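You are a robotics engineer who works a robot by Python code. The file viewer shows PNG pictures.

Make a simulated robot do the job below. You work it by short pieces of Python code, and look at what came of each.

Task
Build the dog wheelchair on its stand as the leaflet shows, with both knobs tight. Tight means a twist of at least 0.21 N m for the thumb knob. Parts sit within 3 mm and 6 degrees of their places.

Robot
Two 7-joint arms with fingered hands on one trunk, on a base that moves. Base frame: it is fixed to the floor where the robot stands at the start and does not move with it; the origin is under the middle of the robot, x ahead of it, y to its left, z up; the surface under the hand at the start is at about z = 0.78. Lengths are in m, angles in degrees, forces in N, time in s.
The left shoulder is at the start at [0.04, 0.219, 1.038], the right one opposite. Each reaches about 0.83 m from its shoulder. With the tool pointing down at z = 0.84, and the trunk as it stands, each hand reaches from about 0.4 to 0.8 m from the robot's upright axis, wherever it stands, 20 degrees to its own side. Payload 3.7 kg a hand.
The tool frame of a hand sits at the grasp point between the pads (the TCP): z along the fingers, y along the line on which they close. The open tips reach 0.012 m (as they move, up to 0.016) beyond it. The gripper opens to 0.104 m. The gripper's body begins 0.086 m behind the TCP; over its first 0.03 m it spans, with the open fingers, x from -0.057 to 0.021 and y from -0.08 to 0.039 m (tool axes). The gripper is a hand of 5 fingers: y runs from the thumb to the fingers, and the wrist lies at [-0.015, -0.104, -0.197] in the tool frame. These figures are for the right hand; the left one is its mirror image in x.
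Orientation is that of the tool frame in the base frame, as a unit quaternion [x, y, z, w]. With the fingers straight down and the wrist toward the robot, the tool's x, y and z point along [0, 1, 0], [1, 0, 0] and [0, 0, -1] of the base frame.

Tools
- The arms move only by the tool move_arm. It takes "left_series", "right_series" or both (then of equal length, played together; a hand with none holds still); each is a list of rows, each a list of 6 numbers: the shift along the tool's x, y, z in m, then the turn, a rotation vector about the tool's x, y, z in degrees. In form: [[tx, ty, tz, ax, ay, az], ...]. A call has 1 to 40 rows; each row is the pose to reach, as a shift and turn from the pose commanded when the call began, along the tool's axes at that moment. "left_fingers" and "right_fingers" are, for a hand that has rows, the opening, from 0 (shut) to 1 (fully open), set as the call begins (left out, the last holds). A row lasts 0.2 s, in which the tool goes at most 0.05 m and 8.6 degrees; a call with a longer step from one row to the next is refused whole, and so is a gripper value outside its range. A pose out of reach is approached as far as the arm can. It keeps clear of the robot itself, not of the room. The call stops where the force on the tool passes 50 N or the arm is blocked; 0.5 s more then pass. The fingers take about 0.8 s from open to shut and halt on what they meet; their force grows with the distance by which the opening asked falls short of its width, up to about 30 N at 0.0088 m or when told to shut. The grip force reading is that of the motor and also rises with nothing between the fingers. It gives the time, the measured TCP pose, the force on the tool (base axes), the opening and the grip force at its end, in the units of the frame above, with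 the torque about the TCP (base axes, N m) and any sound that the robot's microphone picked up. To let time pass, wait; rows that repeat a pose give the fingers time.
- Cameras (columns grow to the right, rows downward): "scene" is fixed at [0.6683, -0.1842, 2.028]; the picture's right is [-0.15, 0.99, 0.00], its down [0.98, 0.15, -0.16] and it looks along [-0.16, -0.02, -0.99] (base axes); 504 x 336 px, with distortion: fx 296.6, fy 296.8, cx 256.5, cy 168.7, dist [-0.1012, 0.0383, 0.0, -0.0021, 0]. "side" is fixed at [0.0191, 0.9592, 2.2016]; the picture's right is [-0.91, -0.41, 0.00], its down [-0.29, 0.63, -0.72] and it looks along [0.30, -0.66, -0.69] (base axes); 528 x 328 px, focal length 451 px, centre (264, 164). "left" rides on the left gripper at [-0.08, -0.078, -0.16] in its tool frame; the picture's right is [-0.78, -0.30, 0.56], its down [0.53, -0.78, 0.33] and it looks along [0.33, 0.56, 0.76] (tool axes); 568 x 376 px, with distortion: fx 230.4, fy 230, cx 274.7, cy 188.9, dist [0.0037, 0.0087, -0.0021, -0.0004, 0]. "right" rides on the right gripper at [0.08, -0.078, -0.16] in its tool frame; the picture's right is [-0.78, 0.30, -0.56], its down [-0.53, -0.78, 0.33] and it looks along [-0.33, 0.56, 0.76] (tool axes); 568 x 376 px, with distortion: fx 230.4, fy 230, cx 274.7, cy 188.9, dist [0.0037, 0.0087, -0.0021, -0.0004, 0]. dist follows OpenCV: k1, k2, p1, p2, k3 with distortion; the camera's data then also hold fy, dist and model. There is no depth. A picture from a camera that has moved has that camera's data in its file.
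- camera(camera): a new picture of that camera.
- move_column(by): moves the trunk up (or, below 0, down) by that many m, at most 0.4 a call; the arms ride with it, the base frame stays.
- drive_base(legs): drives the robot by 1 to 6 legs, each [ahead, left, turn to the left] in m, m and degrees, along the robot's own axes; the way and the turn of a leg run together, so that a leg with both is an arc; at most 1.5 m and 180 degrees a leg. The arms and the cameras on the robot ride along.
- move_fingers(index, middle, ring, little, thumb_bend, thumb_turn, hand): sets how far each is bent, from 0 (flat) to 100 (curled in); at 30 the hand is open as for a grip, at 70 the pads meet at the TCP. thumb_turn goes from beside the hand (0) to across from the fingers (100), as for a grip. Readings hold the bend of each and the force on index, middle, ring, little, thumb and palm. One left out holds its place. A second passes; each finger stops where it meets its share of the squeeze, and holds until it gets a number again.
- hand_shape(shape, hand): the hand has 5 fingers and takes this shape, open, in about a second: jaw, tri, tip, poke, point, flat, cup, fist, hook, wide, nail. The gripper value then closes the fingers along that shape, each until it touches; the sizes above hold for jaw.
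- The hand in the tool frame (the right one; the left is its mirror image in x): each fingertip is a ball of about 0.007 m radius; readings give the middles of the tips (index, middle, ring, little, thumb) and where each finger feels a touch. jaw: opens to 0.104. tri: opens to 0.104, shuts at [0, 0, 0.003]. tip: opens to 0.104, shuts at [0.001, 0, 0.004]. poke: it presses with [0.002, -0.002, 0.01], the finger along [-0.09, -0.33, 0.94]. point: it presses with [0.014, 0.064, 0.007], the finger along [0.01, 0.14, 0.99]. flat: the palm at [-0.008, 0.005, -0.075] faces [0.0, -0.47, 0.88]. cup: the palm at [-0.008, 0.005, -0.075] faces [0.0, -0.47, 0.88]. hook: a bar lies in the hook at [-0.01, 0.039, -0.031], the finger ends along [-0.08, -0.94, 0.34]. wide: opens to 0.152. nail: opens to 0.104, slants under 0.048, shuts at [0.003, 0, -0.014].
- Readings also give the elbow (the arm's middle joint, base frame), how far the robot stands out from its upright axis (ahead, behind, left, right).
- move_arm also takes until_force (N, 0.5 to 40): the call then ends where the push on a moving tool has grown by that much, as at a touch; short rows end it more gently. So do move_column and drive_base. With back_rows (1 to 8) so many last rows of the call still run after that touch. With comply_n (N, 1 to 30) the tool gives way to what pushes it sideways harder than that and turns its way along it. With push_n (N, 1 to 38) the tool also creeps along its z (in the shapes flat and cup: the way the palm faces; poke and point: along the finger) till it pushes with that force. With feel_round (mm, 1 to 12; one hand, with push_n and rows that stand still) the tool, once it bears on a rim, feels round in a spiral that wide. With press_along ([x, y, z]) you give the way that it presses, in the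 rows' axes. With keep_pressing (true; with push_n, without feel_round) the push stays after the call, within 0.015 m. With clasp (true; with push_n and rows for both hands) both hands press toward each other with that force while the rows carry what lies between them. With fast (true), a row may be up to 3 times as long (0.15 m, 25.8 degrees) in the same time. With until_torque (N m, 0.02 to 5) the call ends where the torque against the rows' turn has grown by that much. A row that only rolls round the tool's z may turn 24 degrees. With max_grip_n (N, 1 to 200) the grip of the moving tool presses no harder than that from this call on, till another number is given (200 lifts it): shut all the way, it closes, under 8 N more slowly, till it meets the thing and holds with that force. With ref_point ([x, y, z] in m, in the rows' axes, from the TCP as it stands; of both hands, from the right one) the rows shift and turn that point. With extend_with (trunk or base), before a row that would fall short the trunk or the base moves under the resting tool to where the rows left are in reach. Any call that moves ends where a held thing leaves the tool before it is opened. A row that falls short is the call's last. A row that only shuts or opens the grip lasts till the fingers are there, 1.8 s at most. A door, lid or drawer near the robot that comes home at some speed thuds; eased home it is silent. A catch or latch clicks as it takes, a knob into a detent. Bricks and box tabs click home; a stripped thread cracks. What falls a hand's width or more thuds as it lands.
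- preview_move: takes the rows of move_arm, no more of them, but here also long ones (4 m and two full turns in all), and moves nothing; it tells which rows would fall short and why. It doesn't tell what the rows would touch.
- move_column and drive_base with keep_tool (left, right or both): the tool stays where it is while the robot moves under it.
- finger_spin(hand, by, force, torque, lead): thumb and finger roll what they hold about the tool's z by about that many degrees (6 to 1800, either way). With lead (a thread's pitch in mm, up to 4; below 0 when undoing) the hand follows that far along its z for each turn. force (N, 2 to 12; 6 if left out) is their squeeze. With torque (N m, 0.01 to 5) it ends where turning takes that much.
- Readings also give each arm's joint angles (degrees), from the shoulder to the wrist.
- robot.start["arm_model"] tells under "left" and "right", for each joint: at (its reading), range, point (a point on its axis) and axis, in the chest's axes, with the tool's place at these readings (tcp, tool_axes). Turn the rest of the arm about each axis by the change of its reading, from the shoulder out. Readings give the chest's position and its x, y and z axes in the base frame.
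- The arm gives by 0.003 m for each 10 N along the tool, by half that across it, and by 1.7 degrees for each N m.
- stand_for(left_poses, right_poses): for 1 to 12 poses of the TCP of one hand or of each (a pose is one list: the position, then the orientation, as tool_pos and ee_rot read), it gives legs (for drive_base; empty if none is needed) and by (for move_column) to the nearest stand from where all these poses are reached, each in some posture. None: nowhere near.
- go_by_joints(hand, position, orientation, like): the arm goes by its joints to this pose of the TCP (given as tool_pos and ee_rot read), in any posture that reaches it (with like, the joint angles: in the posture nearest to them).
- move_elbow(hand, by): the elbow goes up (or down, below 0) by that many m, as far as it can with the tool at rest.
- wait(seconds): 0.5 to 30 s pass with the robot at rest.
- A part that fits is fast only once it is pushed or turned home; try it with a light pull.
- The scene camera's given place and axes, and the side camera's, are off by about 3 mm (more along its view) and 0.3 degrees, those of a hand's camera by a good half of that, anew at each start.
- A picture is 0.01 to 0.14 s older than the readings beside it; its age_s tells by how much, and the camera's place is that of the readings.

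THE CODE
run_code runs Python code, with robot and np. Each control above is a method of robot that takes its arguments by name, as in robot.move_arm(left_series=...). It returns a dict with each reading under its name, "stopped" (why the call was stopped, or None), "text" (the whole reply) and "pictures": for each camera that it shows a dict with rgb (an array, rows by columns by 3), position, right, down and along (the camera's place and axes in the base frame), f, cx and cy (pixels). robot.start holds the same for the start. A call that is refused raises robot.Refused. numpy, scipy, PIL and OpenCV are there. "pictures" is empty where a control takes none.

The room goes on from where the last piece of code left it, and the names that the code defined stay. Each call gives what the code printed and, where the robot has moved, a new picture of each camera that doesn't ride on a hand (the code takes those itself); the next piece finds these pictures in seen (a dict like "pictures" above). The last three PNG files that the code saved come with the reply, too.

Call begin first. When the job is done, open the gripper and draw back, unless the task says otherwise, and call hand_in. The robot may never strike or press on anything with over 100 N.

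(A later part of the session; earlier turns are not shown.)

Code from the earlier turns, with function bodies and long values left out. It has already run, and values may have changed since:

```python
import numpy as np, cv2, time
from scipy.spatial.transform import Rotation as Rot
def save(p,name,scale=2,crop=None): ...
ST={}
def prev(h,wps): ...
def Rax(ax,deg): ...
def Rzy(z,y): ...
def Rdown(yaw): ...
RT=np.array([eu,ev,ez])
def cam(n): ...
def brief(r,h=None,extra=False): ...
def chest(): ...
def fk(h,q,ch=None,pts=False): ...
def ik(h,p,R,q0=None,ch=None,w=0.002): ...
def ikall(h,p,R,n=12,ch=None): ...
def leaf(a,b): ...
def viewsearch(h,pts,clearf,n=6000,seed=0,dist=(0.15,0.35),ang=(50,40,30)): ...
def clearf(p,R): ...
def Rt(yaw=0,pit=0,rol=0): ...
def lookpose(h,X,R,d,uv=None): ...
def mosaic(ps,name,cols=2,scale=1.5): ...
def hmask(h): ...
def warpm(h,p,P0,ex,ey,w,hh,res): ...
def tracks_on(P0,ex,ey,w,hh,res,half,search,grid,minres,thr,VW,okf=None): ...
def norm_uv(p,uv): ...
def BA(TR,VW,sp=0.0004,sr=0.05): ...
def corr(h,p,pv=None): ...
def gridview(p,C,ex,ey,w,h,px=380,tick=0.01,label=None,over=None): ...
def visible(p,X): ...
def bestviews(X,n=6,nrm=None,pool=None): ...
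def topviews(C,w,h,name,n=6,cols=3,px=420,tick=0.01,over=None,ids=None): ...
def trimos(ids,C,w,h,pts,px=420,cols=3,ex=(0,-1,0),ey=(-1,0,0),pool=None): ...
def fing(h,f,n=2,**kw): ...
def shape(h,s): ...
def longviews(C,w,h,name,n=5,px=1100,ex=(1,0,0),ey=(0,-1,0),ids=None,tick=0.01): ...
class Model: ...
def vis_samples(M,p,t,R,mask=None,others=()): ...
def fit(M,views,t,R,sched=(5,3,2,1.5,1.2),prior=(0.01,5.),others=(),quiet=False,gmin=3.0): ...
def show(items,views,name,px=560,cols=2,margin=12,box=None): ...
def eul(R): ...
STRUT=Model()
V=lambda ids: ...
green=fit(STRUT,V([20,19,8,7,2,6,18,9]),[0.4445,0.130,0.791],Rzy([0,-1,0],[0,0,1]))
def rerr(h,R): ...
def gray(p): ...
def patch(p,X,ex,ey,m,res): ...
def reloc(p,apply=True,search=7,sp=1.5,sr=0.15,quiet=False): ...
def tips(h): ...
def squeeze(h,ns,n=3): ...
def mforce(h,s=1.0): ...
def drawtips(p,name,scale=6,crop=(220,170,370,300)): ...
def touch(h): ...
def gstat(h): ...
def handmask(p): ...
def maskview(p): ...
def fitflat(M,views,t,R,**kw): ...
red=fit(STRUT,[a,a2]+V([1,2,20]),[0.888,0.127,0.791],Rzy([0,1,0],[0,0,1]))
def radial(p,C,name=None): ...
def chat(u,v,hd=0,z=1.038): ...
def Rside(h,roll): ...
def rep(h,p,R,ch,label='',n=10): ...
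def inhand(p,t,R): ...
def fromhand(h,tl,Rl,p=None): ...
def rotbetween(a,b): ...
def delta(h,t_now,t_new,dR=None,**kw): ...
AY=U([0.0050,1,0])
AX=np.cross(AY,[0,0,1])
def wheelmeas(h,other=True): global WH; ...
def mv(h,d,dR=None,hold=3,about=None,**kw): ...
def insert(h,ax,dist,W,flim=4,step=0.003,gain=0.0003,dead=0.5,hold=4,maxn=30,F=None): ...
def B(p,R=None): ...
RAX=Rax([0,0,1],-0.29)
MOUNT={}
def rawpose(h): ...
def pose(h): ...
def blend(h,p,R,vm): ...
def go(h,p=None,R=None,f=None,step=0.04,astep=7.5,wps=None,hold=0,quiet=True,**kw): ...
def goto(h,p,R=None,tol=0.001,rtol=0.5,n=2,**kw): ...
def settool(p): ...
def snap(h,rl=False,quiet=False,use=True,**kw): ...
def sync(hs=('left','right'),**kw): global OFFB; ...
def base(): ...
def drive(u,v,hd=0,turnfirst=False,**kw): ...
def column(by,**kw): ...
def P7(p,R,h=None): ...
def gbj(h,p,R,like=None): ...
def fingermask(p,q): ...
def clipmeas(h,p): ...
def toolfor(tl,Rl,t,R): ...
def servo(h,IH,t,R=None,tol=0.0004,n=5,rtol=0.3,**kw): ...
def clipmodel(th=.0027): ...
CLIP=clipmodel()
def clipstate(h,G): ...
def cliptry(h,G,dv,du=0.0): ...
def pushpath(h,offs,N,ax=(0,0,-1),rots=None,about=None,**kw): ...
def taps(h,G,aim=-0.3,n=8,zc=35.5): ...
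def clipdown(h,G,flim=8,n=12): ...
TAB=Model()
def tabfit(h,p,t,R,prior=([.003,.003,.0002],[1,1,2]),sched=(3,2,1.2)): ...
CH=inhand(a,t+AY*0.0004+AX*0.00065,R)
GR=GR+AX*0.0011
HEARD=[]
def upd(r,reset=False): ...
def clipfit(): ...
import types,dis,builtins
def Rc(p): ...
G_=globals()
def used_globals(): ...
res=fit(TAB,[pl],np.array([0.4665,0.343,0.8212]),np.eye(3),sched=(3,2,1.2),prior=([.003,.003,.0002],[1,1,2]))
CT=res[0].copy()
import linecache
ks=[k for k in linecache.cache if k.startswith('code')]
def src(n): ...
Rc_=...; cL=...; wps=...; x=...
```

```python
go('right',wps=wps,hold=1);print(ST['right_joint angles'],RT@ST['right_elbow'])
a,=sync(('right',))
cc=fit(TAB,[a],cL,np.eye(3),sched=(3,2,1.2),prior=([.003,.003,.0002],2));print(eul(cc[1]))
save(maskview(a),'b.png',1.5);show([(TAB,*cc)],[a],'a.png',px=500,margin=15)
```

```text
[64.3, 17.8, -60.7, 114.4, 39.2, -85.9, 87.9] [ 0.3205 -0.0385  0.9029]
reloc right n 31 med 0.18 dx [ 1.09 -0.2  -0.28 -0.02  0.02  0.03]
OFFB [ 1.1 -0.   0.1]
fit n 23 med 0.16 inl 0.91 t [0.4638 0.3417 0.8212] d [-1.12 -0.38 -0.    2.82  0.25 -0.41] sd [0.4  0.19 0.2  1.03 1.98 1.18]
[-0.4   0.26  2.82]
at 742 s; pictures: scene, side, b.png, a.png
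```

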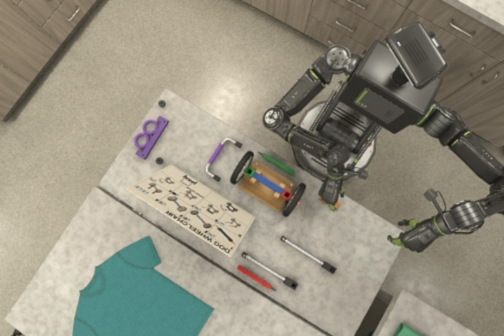

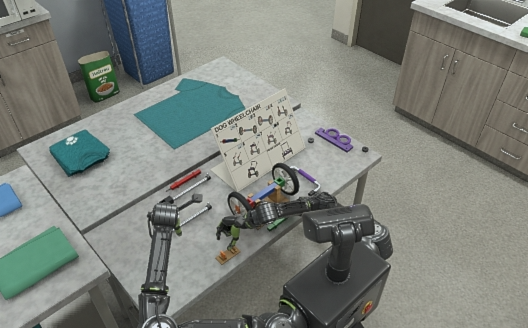

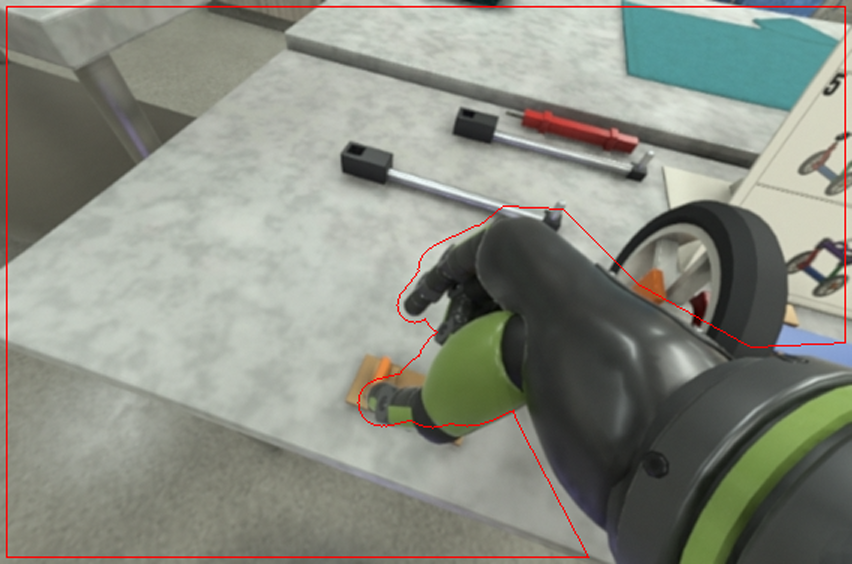

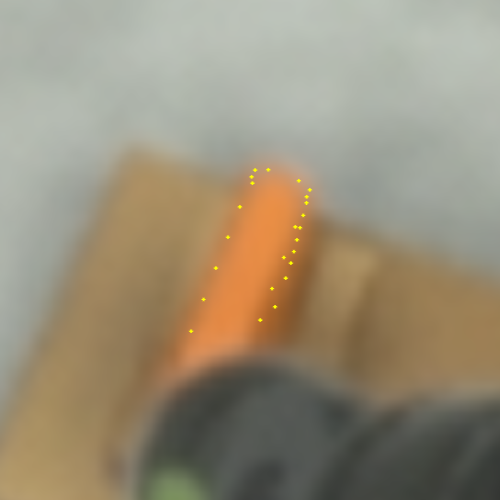

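```python
off=np.array([0,0,-0.0092])-Rc_@[0,-0.0005,0.0035]+[0,0.0003,0]
goto('right',cc[0]+off+[0,0,0.018],Rc_)
goto('right',cc[0]+off,Rc_,step=0.005,until_force=3)
for i in range(3):
    a=snap('right',True,quiet=True);cc=tabfit('right',a,cc[0],np.eye(3));d=cc[0]+off-a['tool'][0];print(d*1e3)
    if np.abs(d[:2]).max()<0.0005 and abs(d[2])<0.001: break
    mv('right',d*0.85,hold=2)
fing('right',0.29,4);gstat('right');a=snap('right',True)
squeeze('right',[3],7);b_=snap('right',True)
mosaic([drawtips(x,'',crop=(190,170,340,300)) for x in(a,b_)],'a.png',2,0.8)
```

```text
right at [0.4644 0.3403 0.8334] err [0.1 0.  0.4] [0.1 0.  0. ] F [-0.  -0.4  0.5] gap 0.0403 q [60, 17, -64, 113, 34, -82, 88]
right at [0.4645 0.3398 0.8149] err [ 0.2 -0.5 -0.2] [0.1 0.  0. ] F [0.3 0.  0.6] gap 0.0403 q [58, 18, -65, 113, 32, -80, 88]
fit n 46 med 0.21 inl 0.8 t [0.4647 0.3421 0.8212] d [ 0.89  0.38 -0.   -0.01  0.5  -0.58] sd [0.26 0.1  0.2  0.43 0.76 0.48]
[2.3881 0.8165 0.8742]
fit n 44 med 0.2 inl 0.73 t [0.4646 0.3419 0.8212] d [-0.1  -0.24 -0.01  0.28  0.39 -0.67] sd [0.23 0.11 0.2  0.49 0.77 0.55]
[ 1.1287  0.7089 -1.1623]
fit n 50 med 0.21 inl 0.7 t [0.4642 0.3419 0.8212] d [-0.43  0.07 -0.01  0.43  0.53 -0.07] sd [0.31 0.1  0.2  0.42 0.96 0.49]
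[-0.4811 -0.213   1.1775]
right t 747.5 z 0.8152 gap 0.0307 ff [0.0, 0.0, 0.0, 0.0, 0.0] tips [[0, 22, 4], [-9, -4, -47], [0, -23, 3]] touch None F [ 0.1 -0.1 -0.3] M [ 0.03 -0.02 -0.02] 
reloc right n 21 med 0.23 dx [-0.51  0.99 -0.34  0.    0.01  0.04]
right t 749.5 z 0.815 gap 0.021 ff [3.1, 0.1, 0.1, 0.1, 3.0] tips [[1, 17, 4], [-9, -4, -52], [0, -19, 4]] touch [[0.4, 11.4, 3.9], [-0.3, -13.2, 3.3]] F [ 0.5  0.1 -0.4] M [-0.   -0.04  0.01] 
reloc right n 21 med 0.24 dx [-0.43  1.   -0.37  0.01  0.01  0.02]
at 750 s; pictures: scene, side, a.png
```

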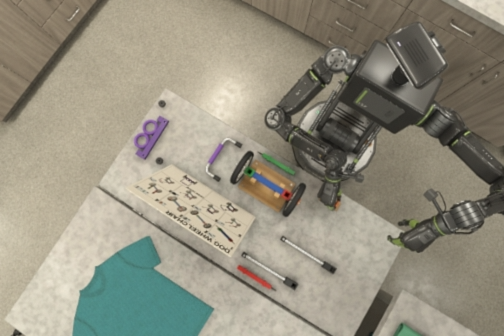

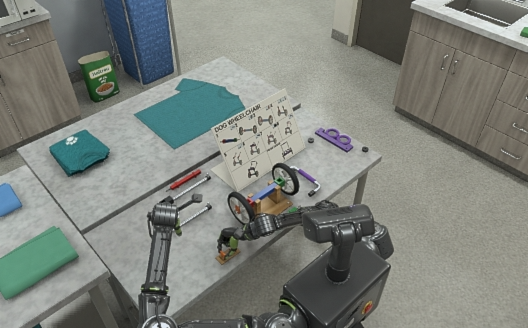

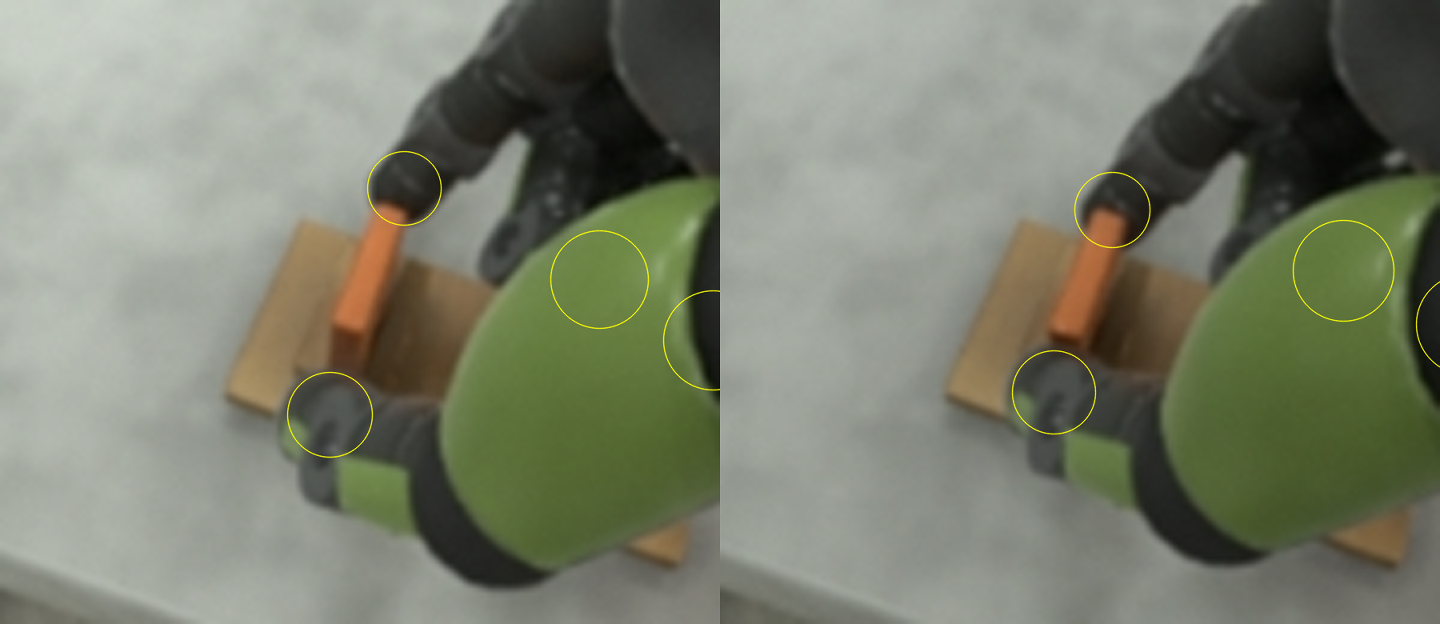

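```python
CHold=CH
squeeze('right',[6,10],4);a=snap('right',True,quiet=True);cc=tabfit('right',a,cc[0],np.eye(3),sched=(2,1.5,1.2));CH=inhand(a,*cc);print(CH[0]*1e3,eul(cc[1]))
mv('right',[0,0,0.006],hold=1);mv('right',[0,0,0.025],hold=1,step=0.008);gstat('right')
go('right',wps=[([0.44,0.33,0.95],None),([0.47,0.15,1.13],None)],step=0.03)
drive(0.03,0.04);gstat('right');print(pose('right')[0],pose('left')[0])
Rv=Rax([0,0,1],35)@Rc_
go('right',[0.49,-0.10,1.15],Rv,astep=6)
X=fromhand('right',*CH)[0]+[0,0,-0.025]
Rr=Rt(-10,0,-80)
p=lookpose('left',X,Rr,0.16,(440,190));print(X,p,p+Rr@MOUNT['left'][0])
wps=[([0.48,0.25,1.08],Rr),(p,Rr)]
r=prev('left',wps)
```

```text
right t 750.4 z 0.815 gap 0.0194 ff [5.4, 0.1, 0.0, 0.1, 5.4] tips [[0, 16, 5], [-9, -3, -58], [0, -18, 3]] touch [[0.5, 11.0, 3.9], [0.5, -11.8, 2.6]] F [ 1.  -0.4  0. ] M [-0.01  0.01 -0.02] 
right t 751.3 z 0.815 gap 0.0192 ff [9.8, 0.0, 0.0, 0.1, 9.7] tips [[0, 16, 5], [-9, -3, -58], [0, -18, 3]] touch [[-0.3, 11.9, 3.6], [0.3, -12.7, 3.6]] F [-0.5 -0.2 -0.4] M [-0.01  0.04  0.  ] 
fit n 33 med 0.25 inl 0.82 t [0.4643 0.3419 0.8212] d [ 0.17 -0.04 -0.01  0.09  0.29  0.74] sd [0.31 0.1  0.2  0.67 0.96 0.55]
[ 4.944  -0.677  -4.5468] [0.74 0.28 0.09]
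right t 753.3 z 0.846 gap 0.0192 ff [9.7, 0.1, 0.0, 0.0, 9.8] tips [[0, 16, 5], [-9, -3, -58], [0, -18, 3]] touch [[0.1, 11.0, 3.9], [-0.4, -13.6, 3.4]] F [-0.5 -0.2 -0.4] M [ 0.03 -0.02  0.04] 
base [ 0.0247  0.0305 -1.1   ] 
right t 758.6 z 1.128 gap 0.0181 ff [9.3, 0.0, 0.0, 0.1, 9.2] tips [[0, 16, 5], [-8, -2, -58], [0, -18, 3]] touch [[-0.4, 12.5, 3.5], [-0.3, -11.8, 2.7]] F [-0.8 -0.1 -0.4] M [-0.02  0.   -0.01] 
[ 0.4935 -0.0826  1.128 ] [0.5165 0.2575 1.0794]
[ 0.4877 -0.0998  1.1323] [ 0.5222 -0.0959  1.0248] [0.4712 0.059  1.1302]
every row is in reach
left fingertips at the last pose, as now bent (base frame): [[0.465, -0.307, 1.024], [0.467, -0.247, 1.025], [0.47, -0.234, 1.01], [0.474, -0.227, 0.999], [0.418, -0.275, 1.024]]
at 760 s; pictures: scene, side
```

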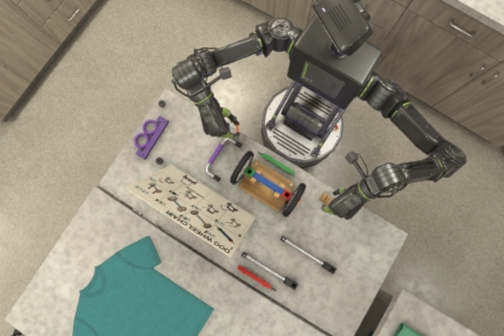

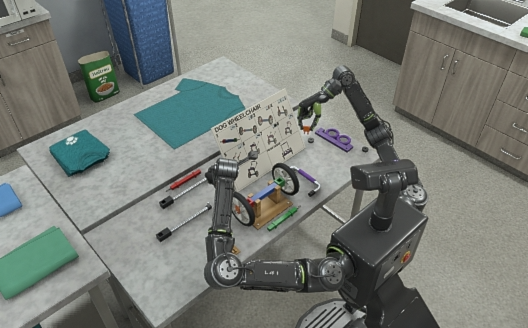

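```python
go('left',wps=wps,hold=1)
a=snap('right');b_=snap('left');q=dict(b_);fingermask(q,a)
cc=fit(CLIP,[q],*fromhand('right',*CH,p=a),sched=(6,4,3,2,1.2),prior=(.0015,3));ih=inhand(a,*cc);print(ih[0]*1e3,eul(Rc_@ih[1]),eul(Rc_@CH[1]))
show([(CLIP,*cc)],[q],'a.png',px=600,margin=10)
go('left',wps=[([0.5,0.15,1.07],None),([0.48,0.30,1.05],Rt(0,0,-30))])
```

```text
fit n 94 med 0.19 inl 0.79 t [ 0.4864 -0.1005  1.1588] d [ 0.88 -0.11  1.3  -0.27 -0.3  -1.36] sd [0.19 0.47 0.05 0.78 0.4  0.78]
[ 5.0877 -0.0123 -5.9658] [-0.48  0.13 -0.47] [ 0.87  0.23 -0.07]
at 769 s; pictures: scene, side, a.png
```

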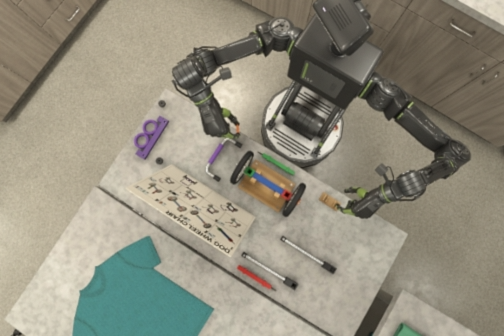

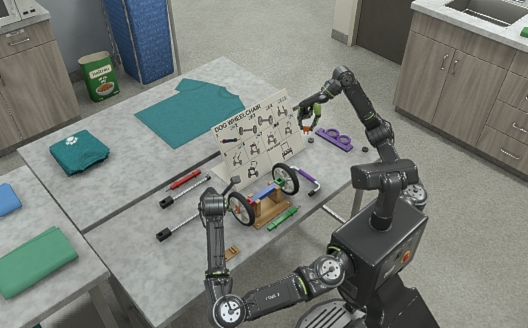

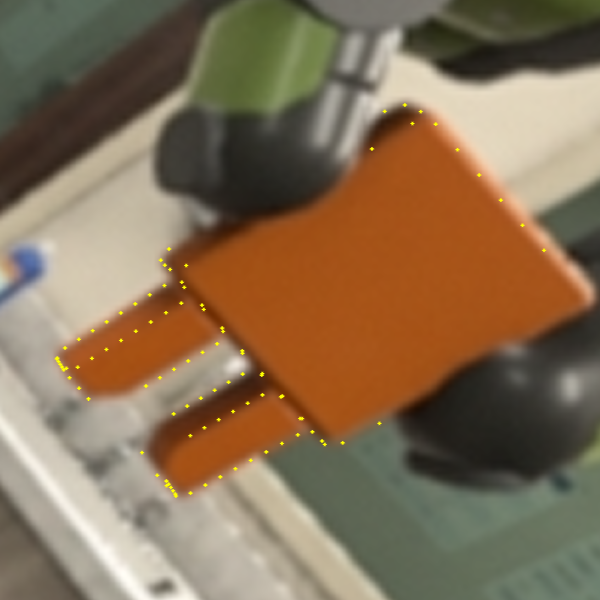

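```python
CH=(CH[0],Rc_.T@Rot.from_euler('ZYX',[0.3,0.2,-0.3],degrees=True).as_matrix())
GRold=GR.copy()
tp,tR=toolfor(*CH,GR+[0,0,0.043]-AY*0.026,RAX)
go('right',wps=[([0.52,-0.17,1.03],tR),(tp+[0,-0.02,0.03],tR)],step=0.03,astep=6)
sync()
goto('right',tp,tR,step=0.015);gstat('right')
a=snap('right',True);t,R=fromhand('right',*CH,p=a);print(GR,(t-GR)*1e3,eul(R),a['position']-t)
mosaic([gridview(a,GR,-AY,-AX,0.03,0.03,600,0.005),gridview(a,t,-AY,-AX,0.03,0.03,600,0.005)],'a.png',2,1)
save(a,'b.png',5,(130,130,310,290))
```

```text
reloc left n 163 med 0.1 dx [-1.72  0.11  0.04 -0.01 -0.05  0.  ]
reloc right n 184 med 0.09 dx [-1.82 -0.51  0.67  0.06  0.01  0.02]
OFFB [-0.3 -0.1  0.3]
right at [ 0.5467 -0.1042  0.9011] err [-0.3  0.2 -0.3] [-0.  -0.  -0.1] F [-0.2 -1.3  0.2] gap 0.0181 q [60, 47, -45, 111, 63, -73, 62]
right t 772.2 z 0.9011 gap 0.0181 ff [9.2, 0.1, 0.1, 0.1, 9.1] tips [[0, 16, 5], [-8, -2, -58], [0, -18, 3]] touch [[0.2, 12.5, 3.6], [0.2, -12.2, 3.0]] F [-0.2 -1.3  0.2] M [ 0.01 -0.01  0.02] 
reloc right n 163 med 0.09 dx [ 1.69  0.89  0.71  0.02 -0.02  0.02]
[ 0.5464 -0.0764  0.8648] [ -1.2249 -25.6043  42.3533] [-0.49 -0.1  -0.01] [-0.0788 -0.0136  0.1711]
at 772 s; pictures: scene, side, a.png, b.png
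```

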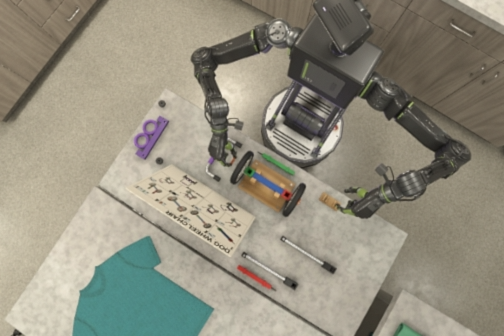

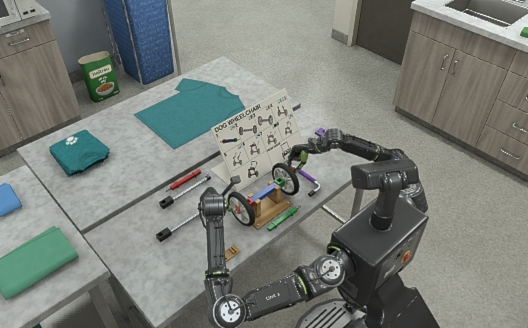

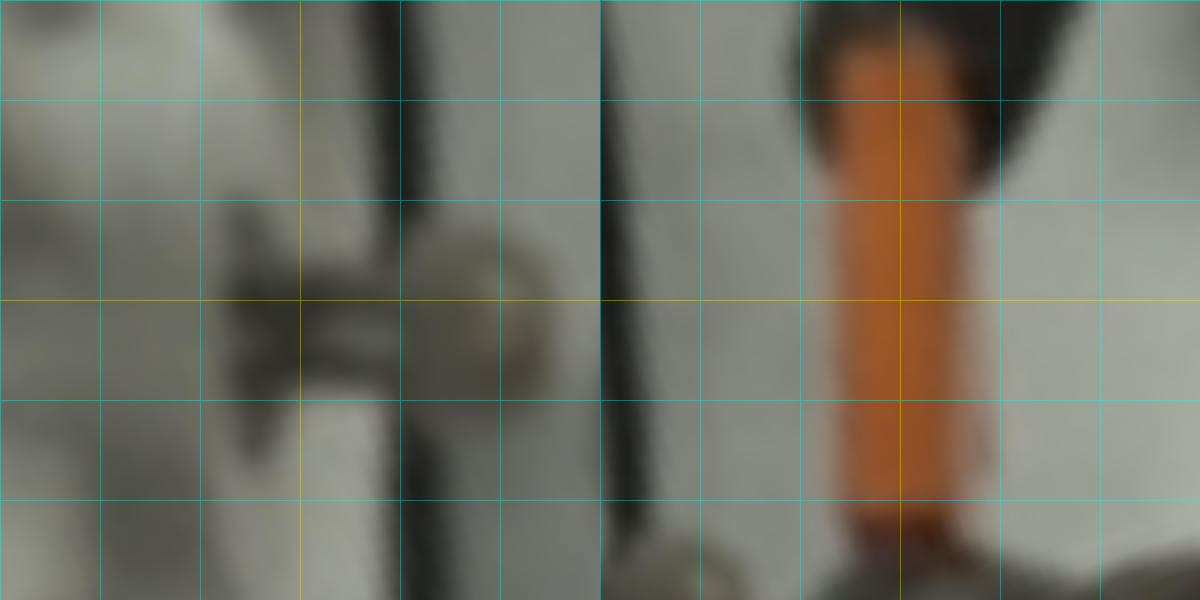

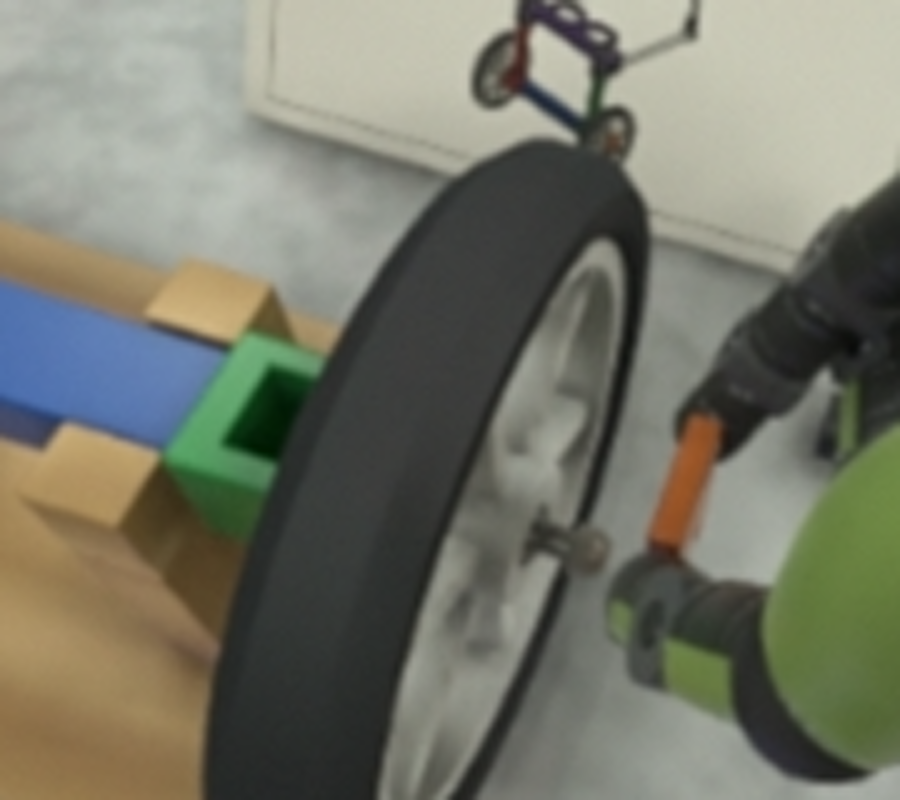

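```python
CH=inhand(a,t+AY*0.0002+AX*0.0011,R);GR=GR-AX*0.0014-AY*0.002
n0=len(HEARD)
servo('right',CH,GR+[0,0,0.042],RAX,n=2,step=0.006)
servo('right',CH,GR+[0,0,0.0375],None,n=2,tol=0.0003)
d,F=taps('right',GR,aim=0.0)
```

```text
servo err mm [-1.3 23.4 -0.4] deg [0.  0.1 0.2] 
  servo err mm [-0.  -0.7 -1.1] deg [0.  0.2 0.2] 
  servo err mm [ 0.2  0.4 -0. ] deg [0.  0.1 0.2] 
  servo err mm [ 0.2  0.4 -4.5] deg [0. 0. 0.] 
  servo err mm [ 0.1  0.2 -1.3] deg [0. 0. 0.] 
  servo err mm [ 1.1 -0.4 -0.1] deg [0. 0. 0.] 
0 from [-0.4  0.5 36.9] to [-0.1  0.4 32.5] [ 0.7 -0.3  0.2]
IN
at 778 s; pictures: scene, side, a.png
```

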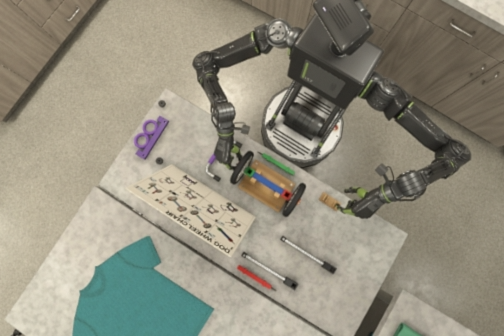

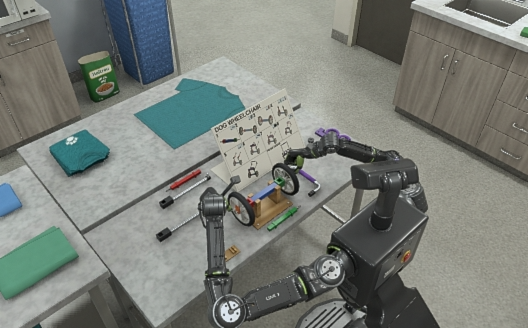

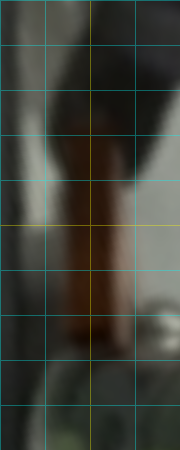

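```python
clipdown('right',GR,flim=5.0)
print(HEARD[n0:])
```

```text
[ 0.2  0.6 31.1] [-0.1 -0.   0.1] 9.2
    [ 0.3  0.7 30. ] [-0.1 -0.1  0.1] 9.1
    [-0.2  0.3 28.8] [ 0.5 -0.1  0. ] 9.5
    [-0.6 -0.1 26.8] [1.4 0.3 0.2] 10.1
    [ 0.1  0.3 26.2] [-0.1 -0.5  1.2] 9.4
   **  heard : snap
    [ 0.2 -0.1 25.7] [ 0.2 -1.   3.2] 9.5
    [ 0.1 -0.3 25.5] [ 0.8 -0.3  5. ] 10.1
[(785.0, 'snap')]
at 786 s; pictures: scene, side, a.png
```

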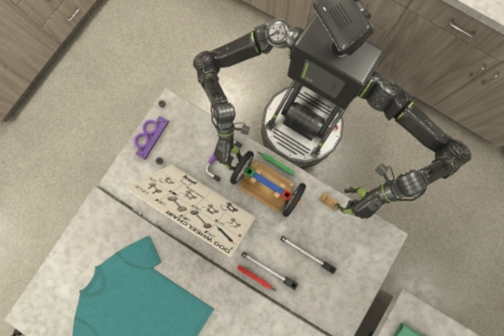

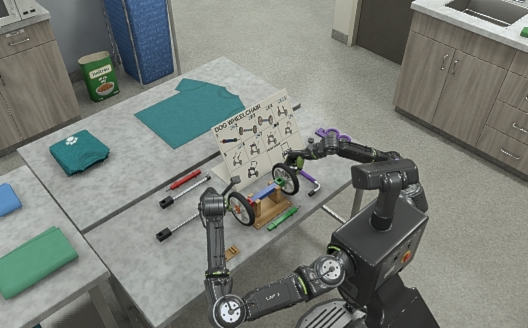

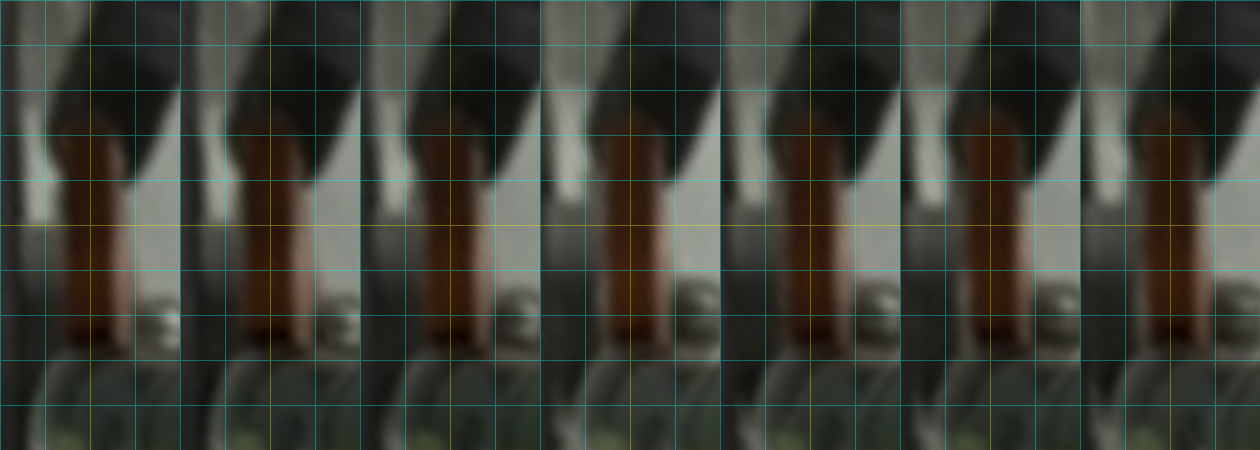

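```python
for i in range(6):
    F=mv('right',[0,0,0.0012],hold=3);p,d=clipstate('right',GR);print(d.round(1),F.round(1))
    if F[2]<1.3: break
fing('right',0.4,4);gstat('right')
mv('right',-AY*0.035+[0,0,0.01],step=0.008,hold=1)
a=snap('right',True);save(a,'a.png',5,(130,130,310,290))
print(HEARD[n0:])
```

```text
[ 0.1 -0.3 25.7] [ 0.1 -0.2  3.9]
[ 0.1 -0.2 25.8] [ 0.1 -0.3  4.1]
[ 0.2 -0.2 26. ] [-0.1 -0.   2. ]
[ 0.2 -0.2 26.1] [-0.1 -0.3  1.1]
right t 791.7 z 0.886 gap 0.0421 ff [0.0, 0.1, 0.1, 0.0, 0.0] tips [[0, 28, 4], [-8, -4, -48], [0, -29, 3]] touch None F [ 0.1  1.4 -0.5] M [-0.01  0.01 -0.03] 
reloc right n 156 med 0.08 dx [ 0.32 -0.42 -0.21  0.02  0.03  0.04]
[(785.0, 'snap')]
at 793 s; pictures: scene, side, a.png
```

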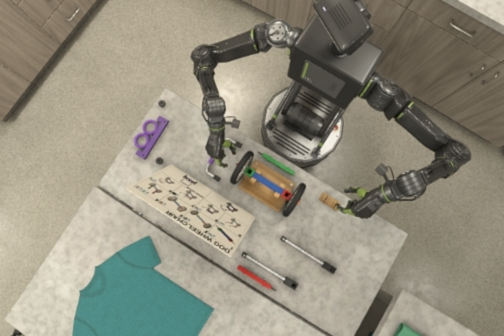

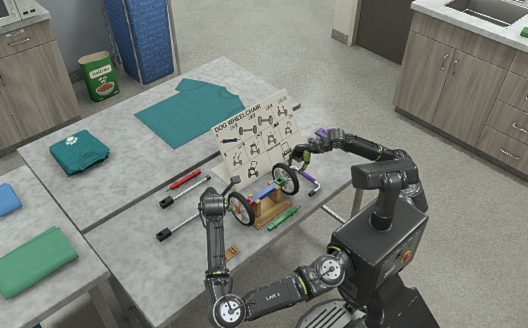

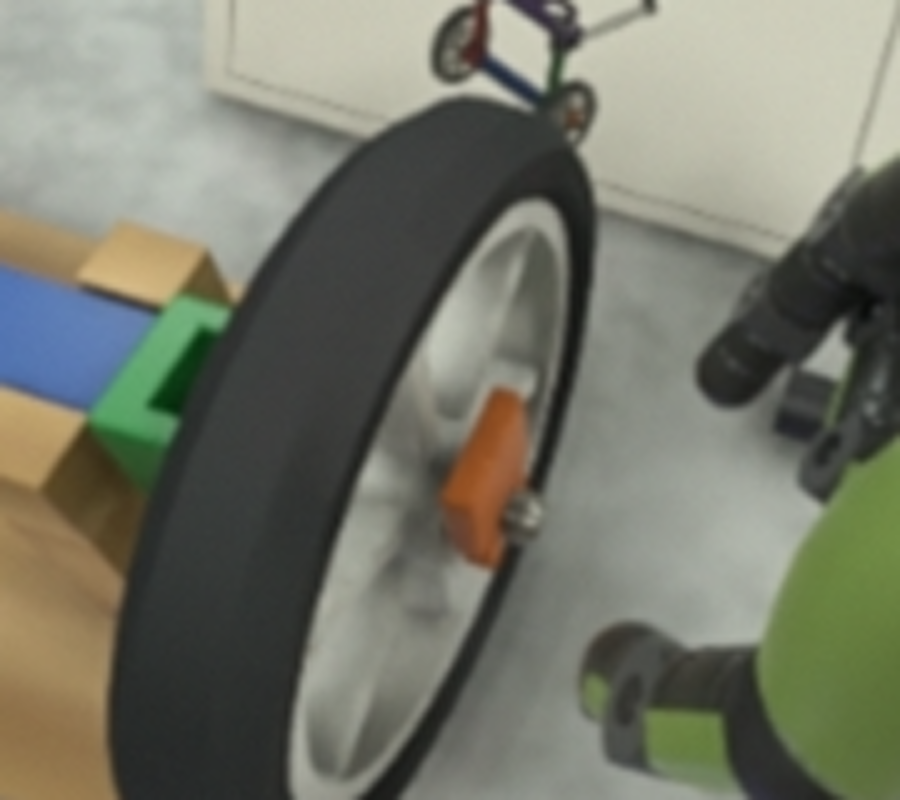

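```python
go('right',wps=[(pose('right')[0]+[0,-0.04,0.06],None),([0.50,-0.24,1.05],Rt(0,0,15))],step=0.03)
print(green[0],green[1].round(3),red[0],red[1].round(3))
for b in [(0.0,-0.05),(-0.03,-0.15),(0.0,-0.2),(-0.05,-0.05)]:
    rep('left',[0.4448,0.035,0.7945],Rdown(0),chat(*b),('pick',b))
    rep('left',[0.546,-0.03,0.96],Rt(0,0,-90),chat(*b),('put',b))
print(Rt(0,0,-90).round(2),ST['left_joint angles'])
X=np.array([0.46,0.05,0.79])
vs=bestviews(X,6)
mosaic([gridview(v,X,[0,-1,0],[-1,0,0],0.26,0.14,700,0.01) for v in vs[:4]],'a.png',2,1)
X=np.array([0.89,0.22,0.79])
vs=bestviews(X,6)
mosaic([gridview(v,X,[0,-1,0],[-1,0,0],0.26,0.16,700,0.01) for v in vs[:4]],'b.png',2,1)
print([v['position'].round(2) for v in vs])
```

```text
[0.4448 0.1297 0.7902] [[ 0.999 -0.045 -0.003]
 [-0.003  0.005 -1.   ]
 [ 0.045  0.999  0.004]] [0.8885 0.1266 0.7915] [[-0.998 -0.066  0.005]
 [ 0.005  0.001  1.   ]
 [-0.066  0.998 -0.001]]
('pick', (0.0, -0.05)) left [(19, [67, 34, -74, 123, -142, 96, -102], 'elb', [0.29, 0.33, 0.94]), (13, [55, 30, -61, 123, 31, -102, 69], 'elb', [0.28, 0.32, 0.89])]
('put', (0.0, -0.05)) left [(42, [49, 41, -52, 102, 84, -14, 69], 'elb', [0.24, 0.37, 0.89]), (42, [47, 40, -49, 102, -97, 17, -112], 'elb', [0.23, 0.36, 0.88])]
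('pick', (-0.03, -0.15)) left [(23, [61, 51, -65, 121, 42, -84, 64], 'elb', [0.2, 0.3, 0.94]), (23, [65, 51, -70, 121, -137, 82, -114], 'elb', [0.2, 0.31, 0.95])]
('put', (-0.03, -0.15)) left [(37, [47, 47, -43, 92, 127, -26, 27], 'elb', [0.18, 0.29, 0.9]), (32, [35, 32, -17, 92, -81, 43, -140], 'elb', [0.18, 0.23, 0.83])]
('pick', (0.0, -0.2)) left [(17, [36, 53, -36, 127, 40, -90, 50], 'elb', [0.17, 0.27, 0.89]), (17, [54, 61, -58, 127, -135, 80, -120], 'elb', [0.18, 0.29, 0.95])]
('put', (0.0, -0.2)) left [(43, [33, 49, -25, 96, 121, -36, 30], 'elb', [0.17, 0.25, 0.87]), (31, [28, 35, -6, 96, -78, 50, -141], 'elb', [0.18, 0.2, 0.82])]
('pick', (-0.05, -0.05)) left [(25, [72, 33, -78, 112, -139, 88, -105], 'elb', [0.25, 0.33, 0.96]), (17, [55, 27, -57, 112, 30, -98, 61], 'elb', [0.23, 0.3, 0.88])]
('put', (-0.05, -0.05)) left [(55, [52, 35, -50, 89, 103, -19, 47], 'elb', [0.21, 0.34, 0.88]), (42, [45, 27, -35, 89, -90, 29, -130], 'elb', [0.2, 0.31, 0.85])]
[[ 0.  1.  0.]
 [ 0.  0. -1.]
 [-1.  0. -0.]] [112.6, 77.2, -81.4, 109.3, 103.2, -70.5, 47.7]
Traceback (most recent call last):
  File "code134", line 10, in <module>
    mosaic([gridview(v,X,[0,-1,0],[-1,0,0],0.26,0.14,700,0.01) for v in vs[:4]],'a.png',2,1)
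            ~~~~~~~~^^^^^^^^^^^^^^^^^^^^^^^^^^^^^^^^^^^^^^^^^^
  File "code17", line 17, in gridview
    im=warp(p,P0,ex,ey,w,h,res).copy();H,W=im.shape[:2]
       ~~~~^^^^^^^^^^^^^^^^^^^^
TypeError: 'int' object is not subscriptable
at 795 s; pictures: scene, side
```

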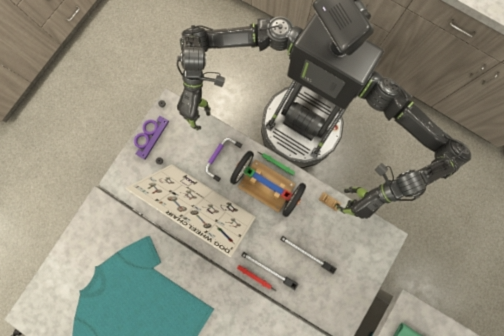

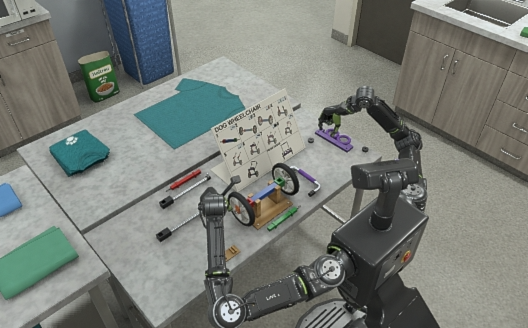

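```python
X=np.array([0.46,0.05,0.79])
vs=V(bestviews(X,6))
mosaic([gridview(v,X,[0,-1,0],[-1,0,0],0.26,0.14,700,0.01) for v in vs[:4]],'a.png',2,1)
X=np.array([0.89,0.22,0.79])
vs=V(bestviews(X,6))
mosaic([gridview(v,X,[0,-1,0],[-1,0,0],0.26,0.16,700,0.01) for v in vs[:4]],'b.png',2,1)
print([v['position'].round(2) for v in vs])
```

```text
[array([0.65, 0.28, 1.08]), array([0.49, 0.15, 1.14]), array([0.48, 0.08, 1.14]), array([0.51, 0.01, 1.14]), array([0.42, 0.48, 1.04]), array([0.39, 0.47, 1.  ])]
at 795 s; pictures: a.png, b.png
```

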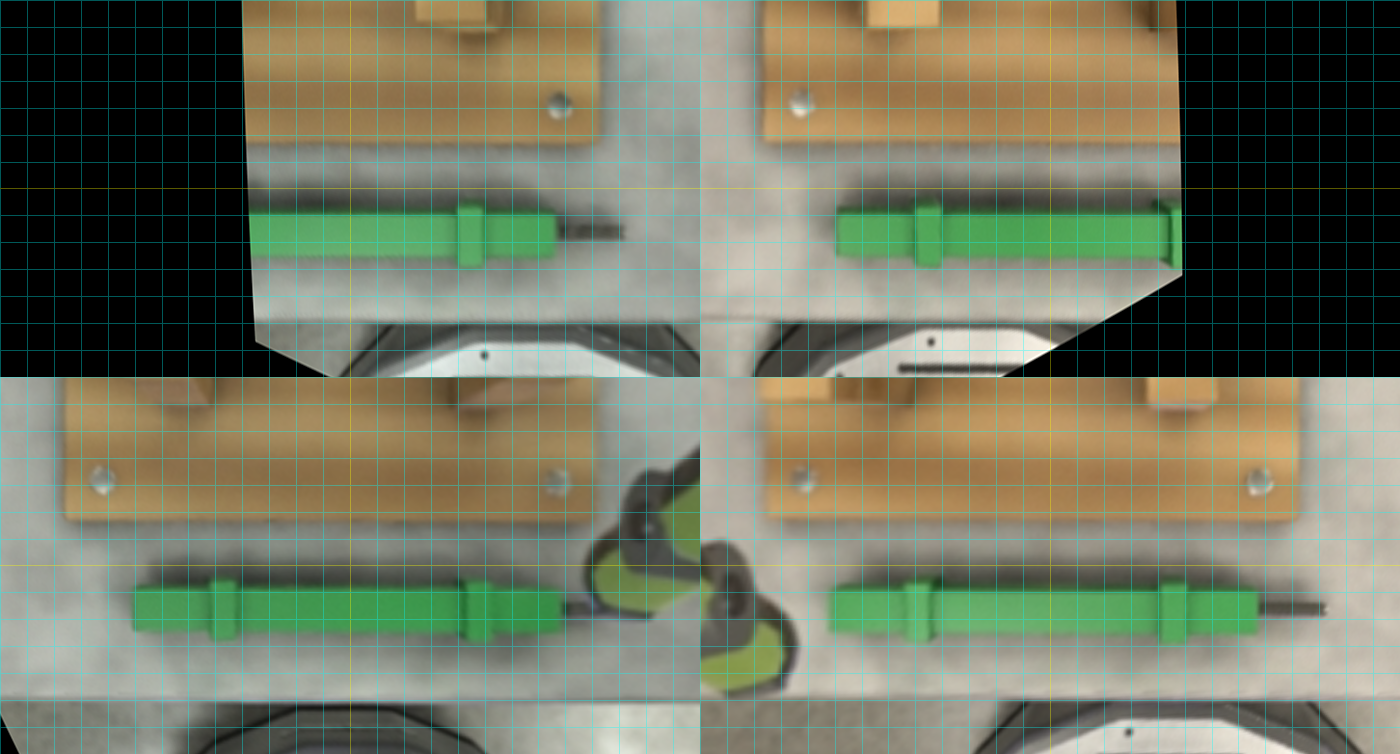

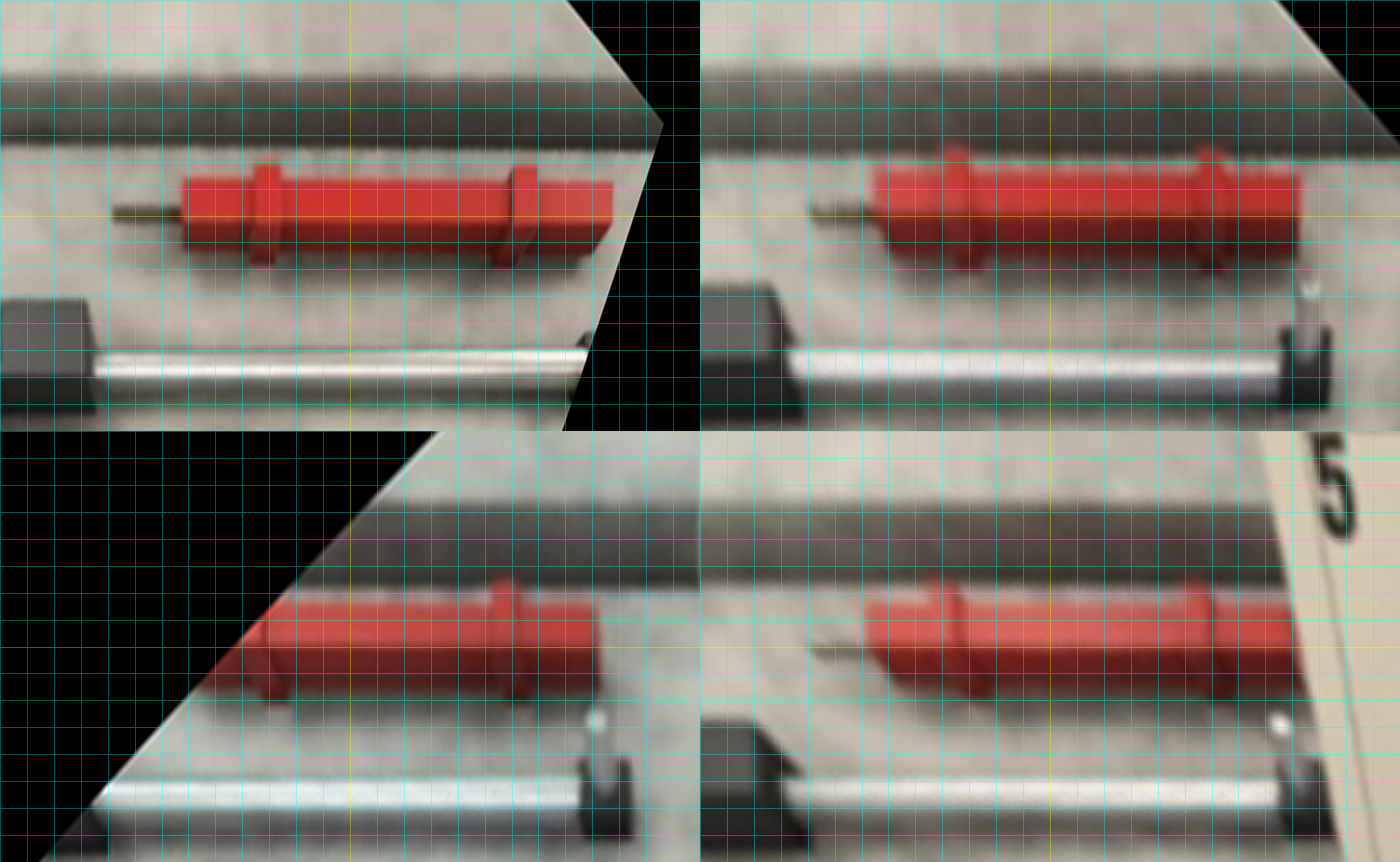

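```python
drive(-0.05,-0.05)
shape('left','tri');fing('left',0.26,3,max_grip_n=4);print(tips('left'))
gs=np.array([0.4445,0.1297-0.094,0.7945])
wps=[([0.42,0.12,1.05],Rdown(0)),(gs+[0,0,0.17],Rdown(0)),(gs+[0,0,0.06],Rdown(0))]
x=prev('left',wps+[(gs,Rdown(0))])
go('left',wps=wps,step=0.03,hold=1);print(ST['left_joint angles'])
pl,pr=sync()
mosaic([pl,pr],'a.png',2,1.25)
```

```text
base [-0.0475 -0.0512 -0.8   ] 
[[-9, 22, 5], [9, 21, 4], [25, -6, -55], [36, -8, -61], [0, -21, 3]]
every row is in reach
left fingertips at the last pose, as now bent (base frame): [[0.441, -0.154, 0.791], [0.448, -0.137, 0.791], [0.428, -0.112, 0.849], [0.432, -0.101, 0.855], [0.406, -0.129, 0.791]]
[100.9, 35.9, -99.5, 115.1, 59.5, -78.3, 85.3]
reloc left n 43 med 0.14 dx [-0.9  -0.41 -0.71  0.   -0.04 -0.01]
reloc right n 204 med 0.07 dx [ 0.75 -0.8   0.72 -0.02  0.    0.06]
OFFB [-0.3 -0.6  0.3]
at 805 s; pictures: scene, side, a.png
```

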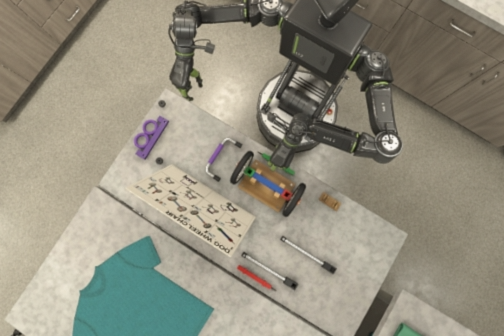

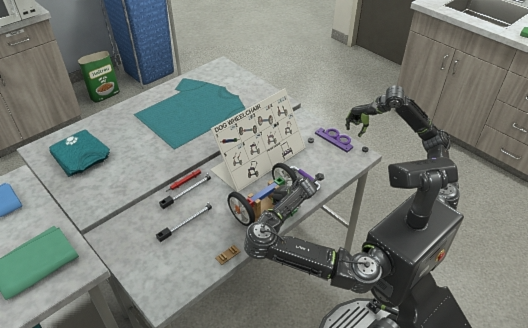

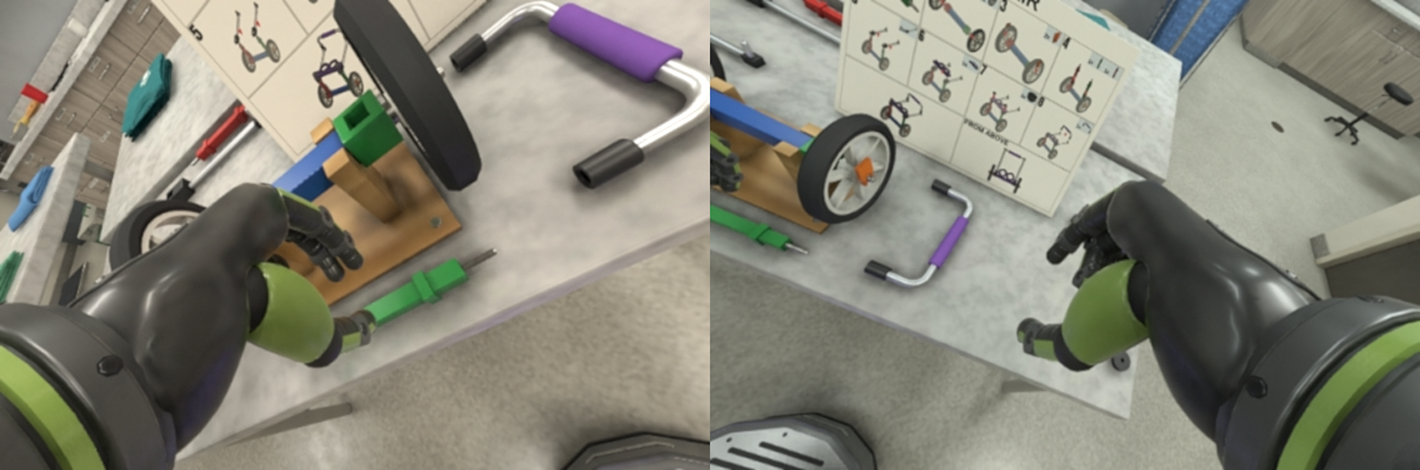

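```python
h='left'
Rg=Rzy([0,-1,0],[0,0,1]);print(Rg)
gg=fit(STRUT,[pl,pr],np.array([0.4446,0.1297,0.791]),Rg,sched=(3,2,1.2),prior=([.003,.003,.0003],[0.3,0.3,2]));print(gg[1].round(3))
c_=gg[0]+gg[1]@[0,0,0.094];gs=np.array([c_[0],c_[1],0.7952]);print(gs)
yw=np.degrees(np.arctan2(gg[1][0,2],-gg[1][1,2]));print(yw)
goto(h,gs+[0,0,0.022],Rdown(yw),step=0.012)
a=snap(h,True);d=gs+[0,0,0.022]-a['tool'][0];print(d*1e3)
F=mv(h,d+[0,0,-0.022],hold=3,until_force=3);print(F,pose(h)[0])
a=snap(h,True);print((gs-a['tool'][0])*1e3)
show([(STRUT,*gg)],[a],'a.png',px=700,margin=15)
```

```text
[[ 1.  0.  0.]
 [ 0.  0. -1.]
 [-0.  1.  0.]]
fit n 293 med 0.34 inl 0.73 t [0.445  0.1304 0.7909] d [ 0.41  0.71 -0.11  0.25 -0.29 -0.31] sd [0.21 0.13 0.28 0.15 0.25 0.1 ]
[[ 1.    -0.005 -0.005]
 [-0.005 -0.004 -1.   ]
 [ 0.005  1.    -0.004]]
[0.4445 0.0364 0.7952]
-0.3060175567050247
left at [0.4447 0.0361 0.8172] err [ 0.2 -0.4 -0. ] [ 0.   0.  -0.1] F [ 0.1  0.  -0.6] gap 0.0264 q [98, 35, -103, 115, 55, -75, 88]
reloc left n 26 med 0.31 dx [ 0.63  1.88  0.3   0.04 -0.07  0.02]
[-0.2229  0.3464  0.3503]
[-0.2046  0.1531 -0.06  ] [0.4444 0.0363 0.7952]
reloc left n 15 med 0.57 dx [-0.31 -0.01 -0.44 -0.01  0.01  0.04]
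[-0.4227 -0.3666  0.9559]
at 808 s; pictures: scene, side, a.png
```

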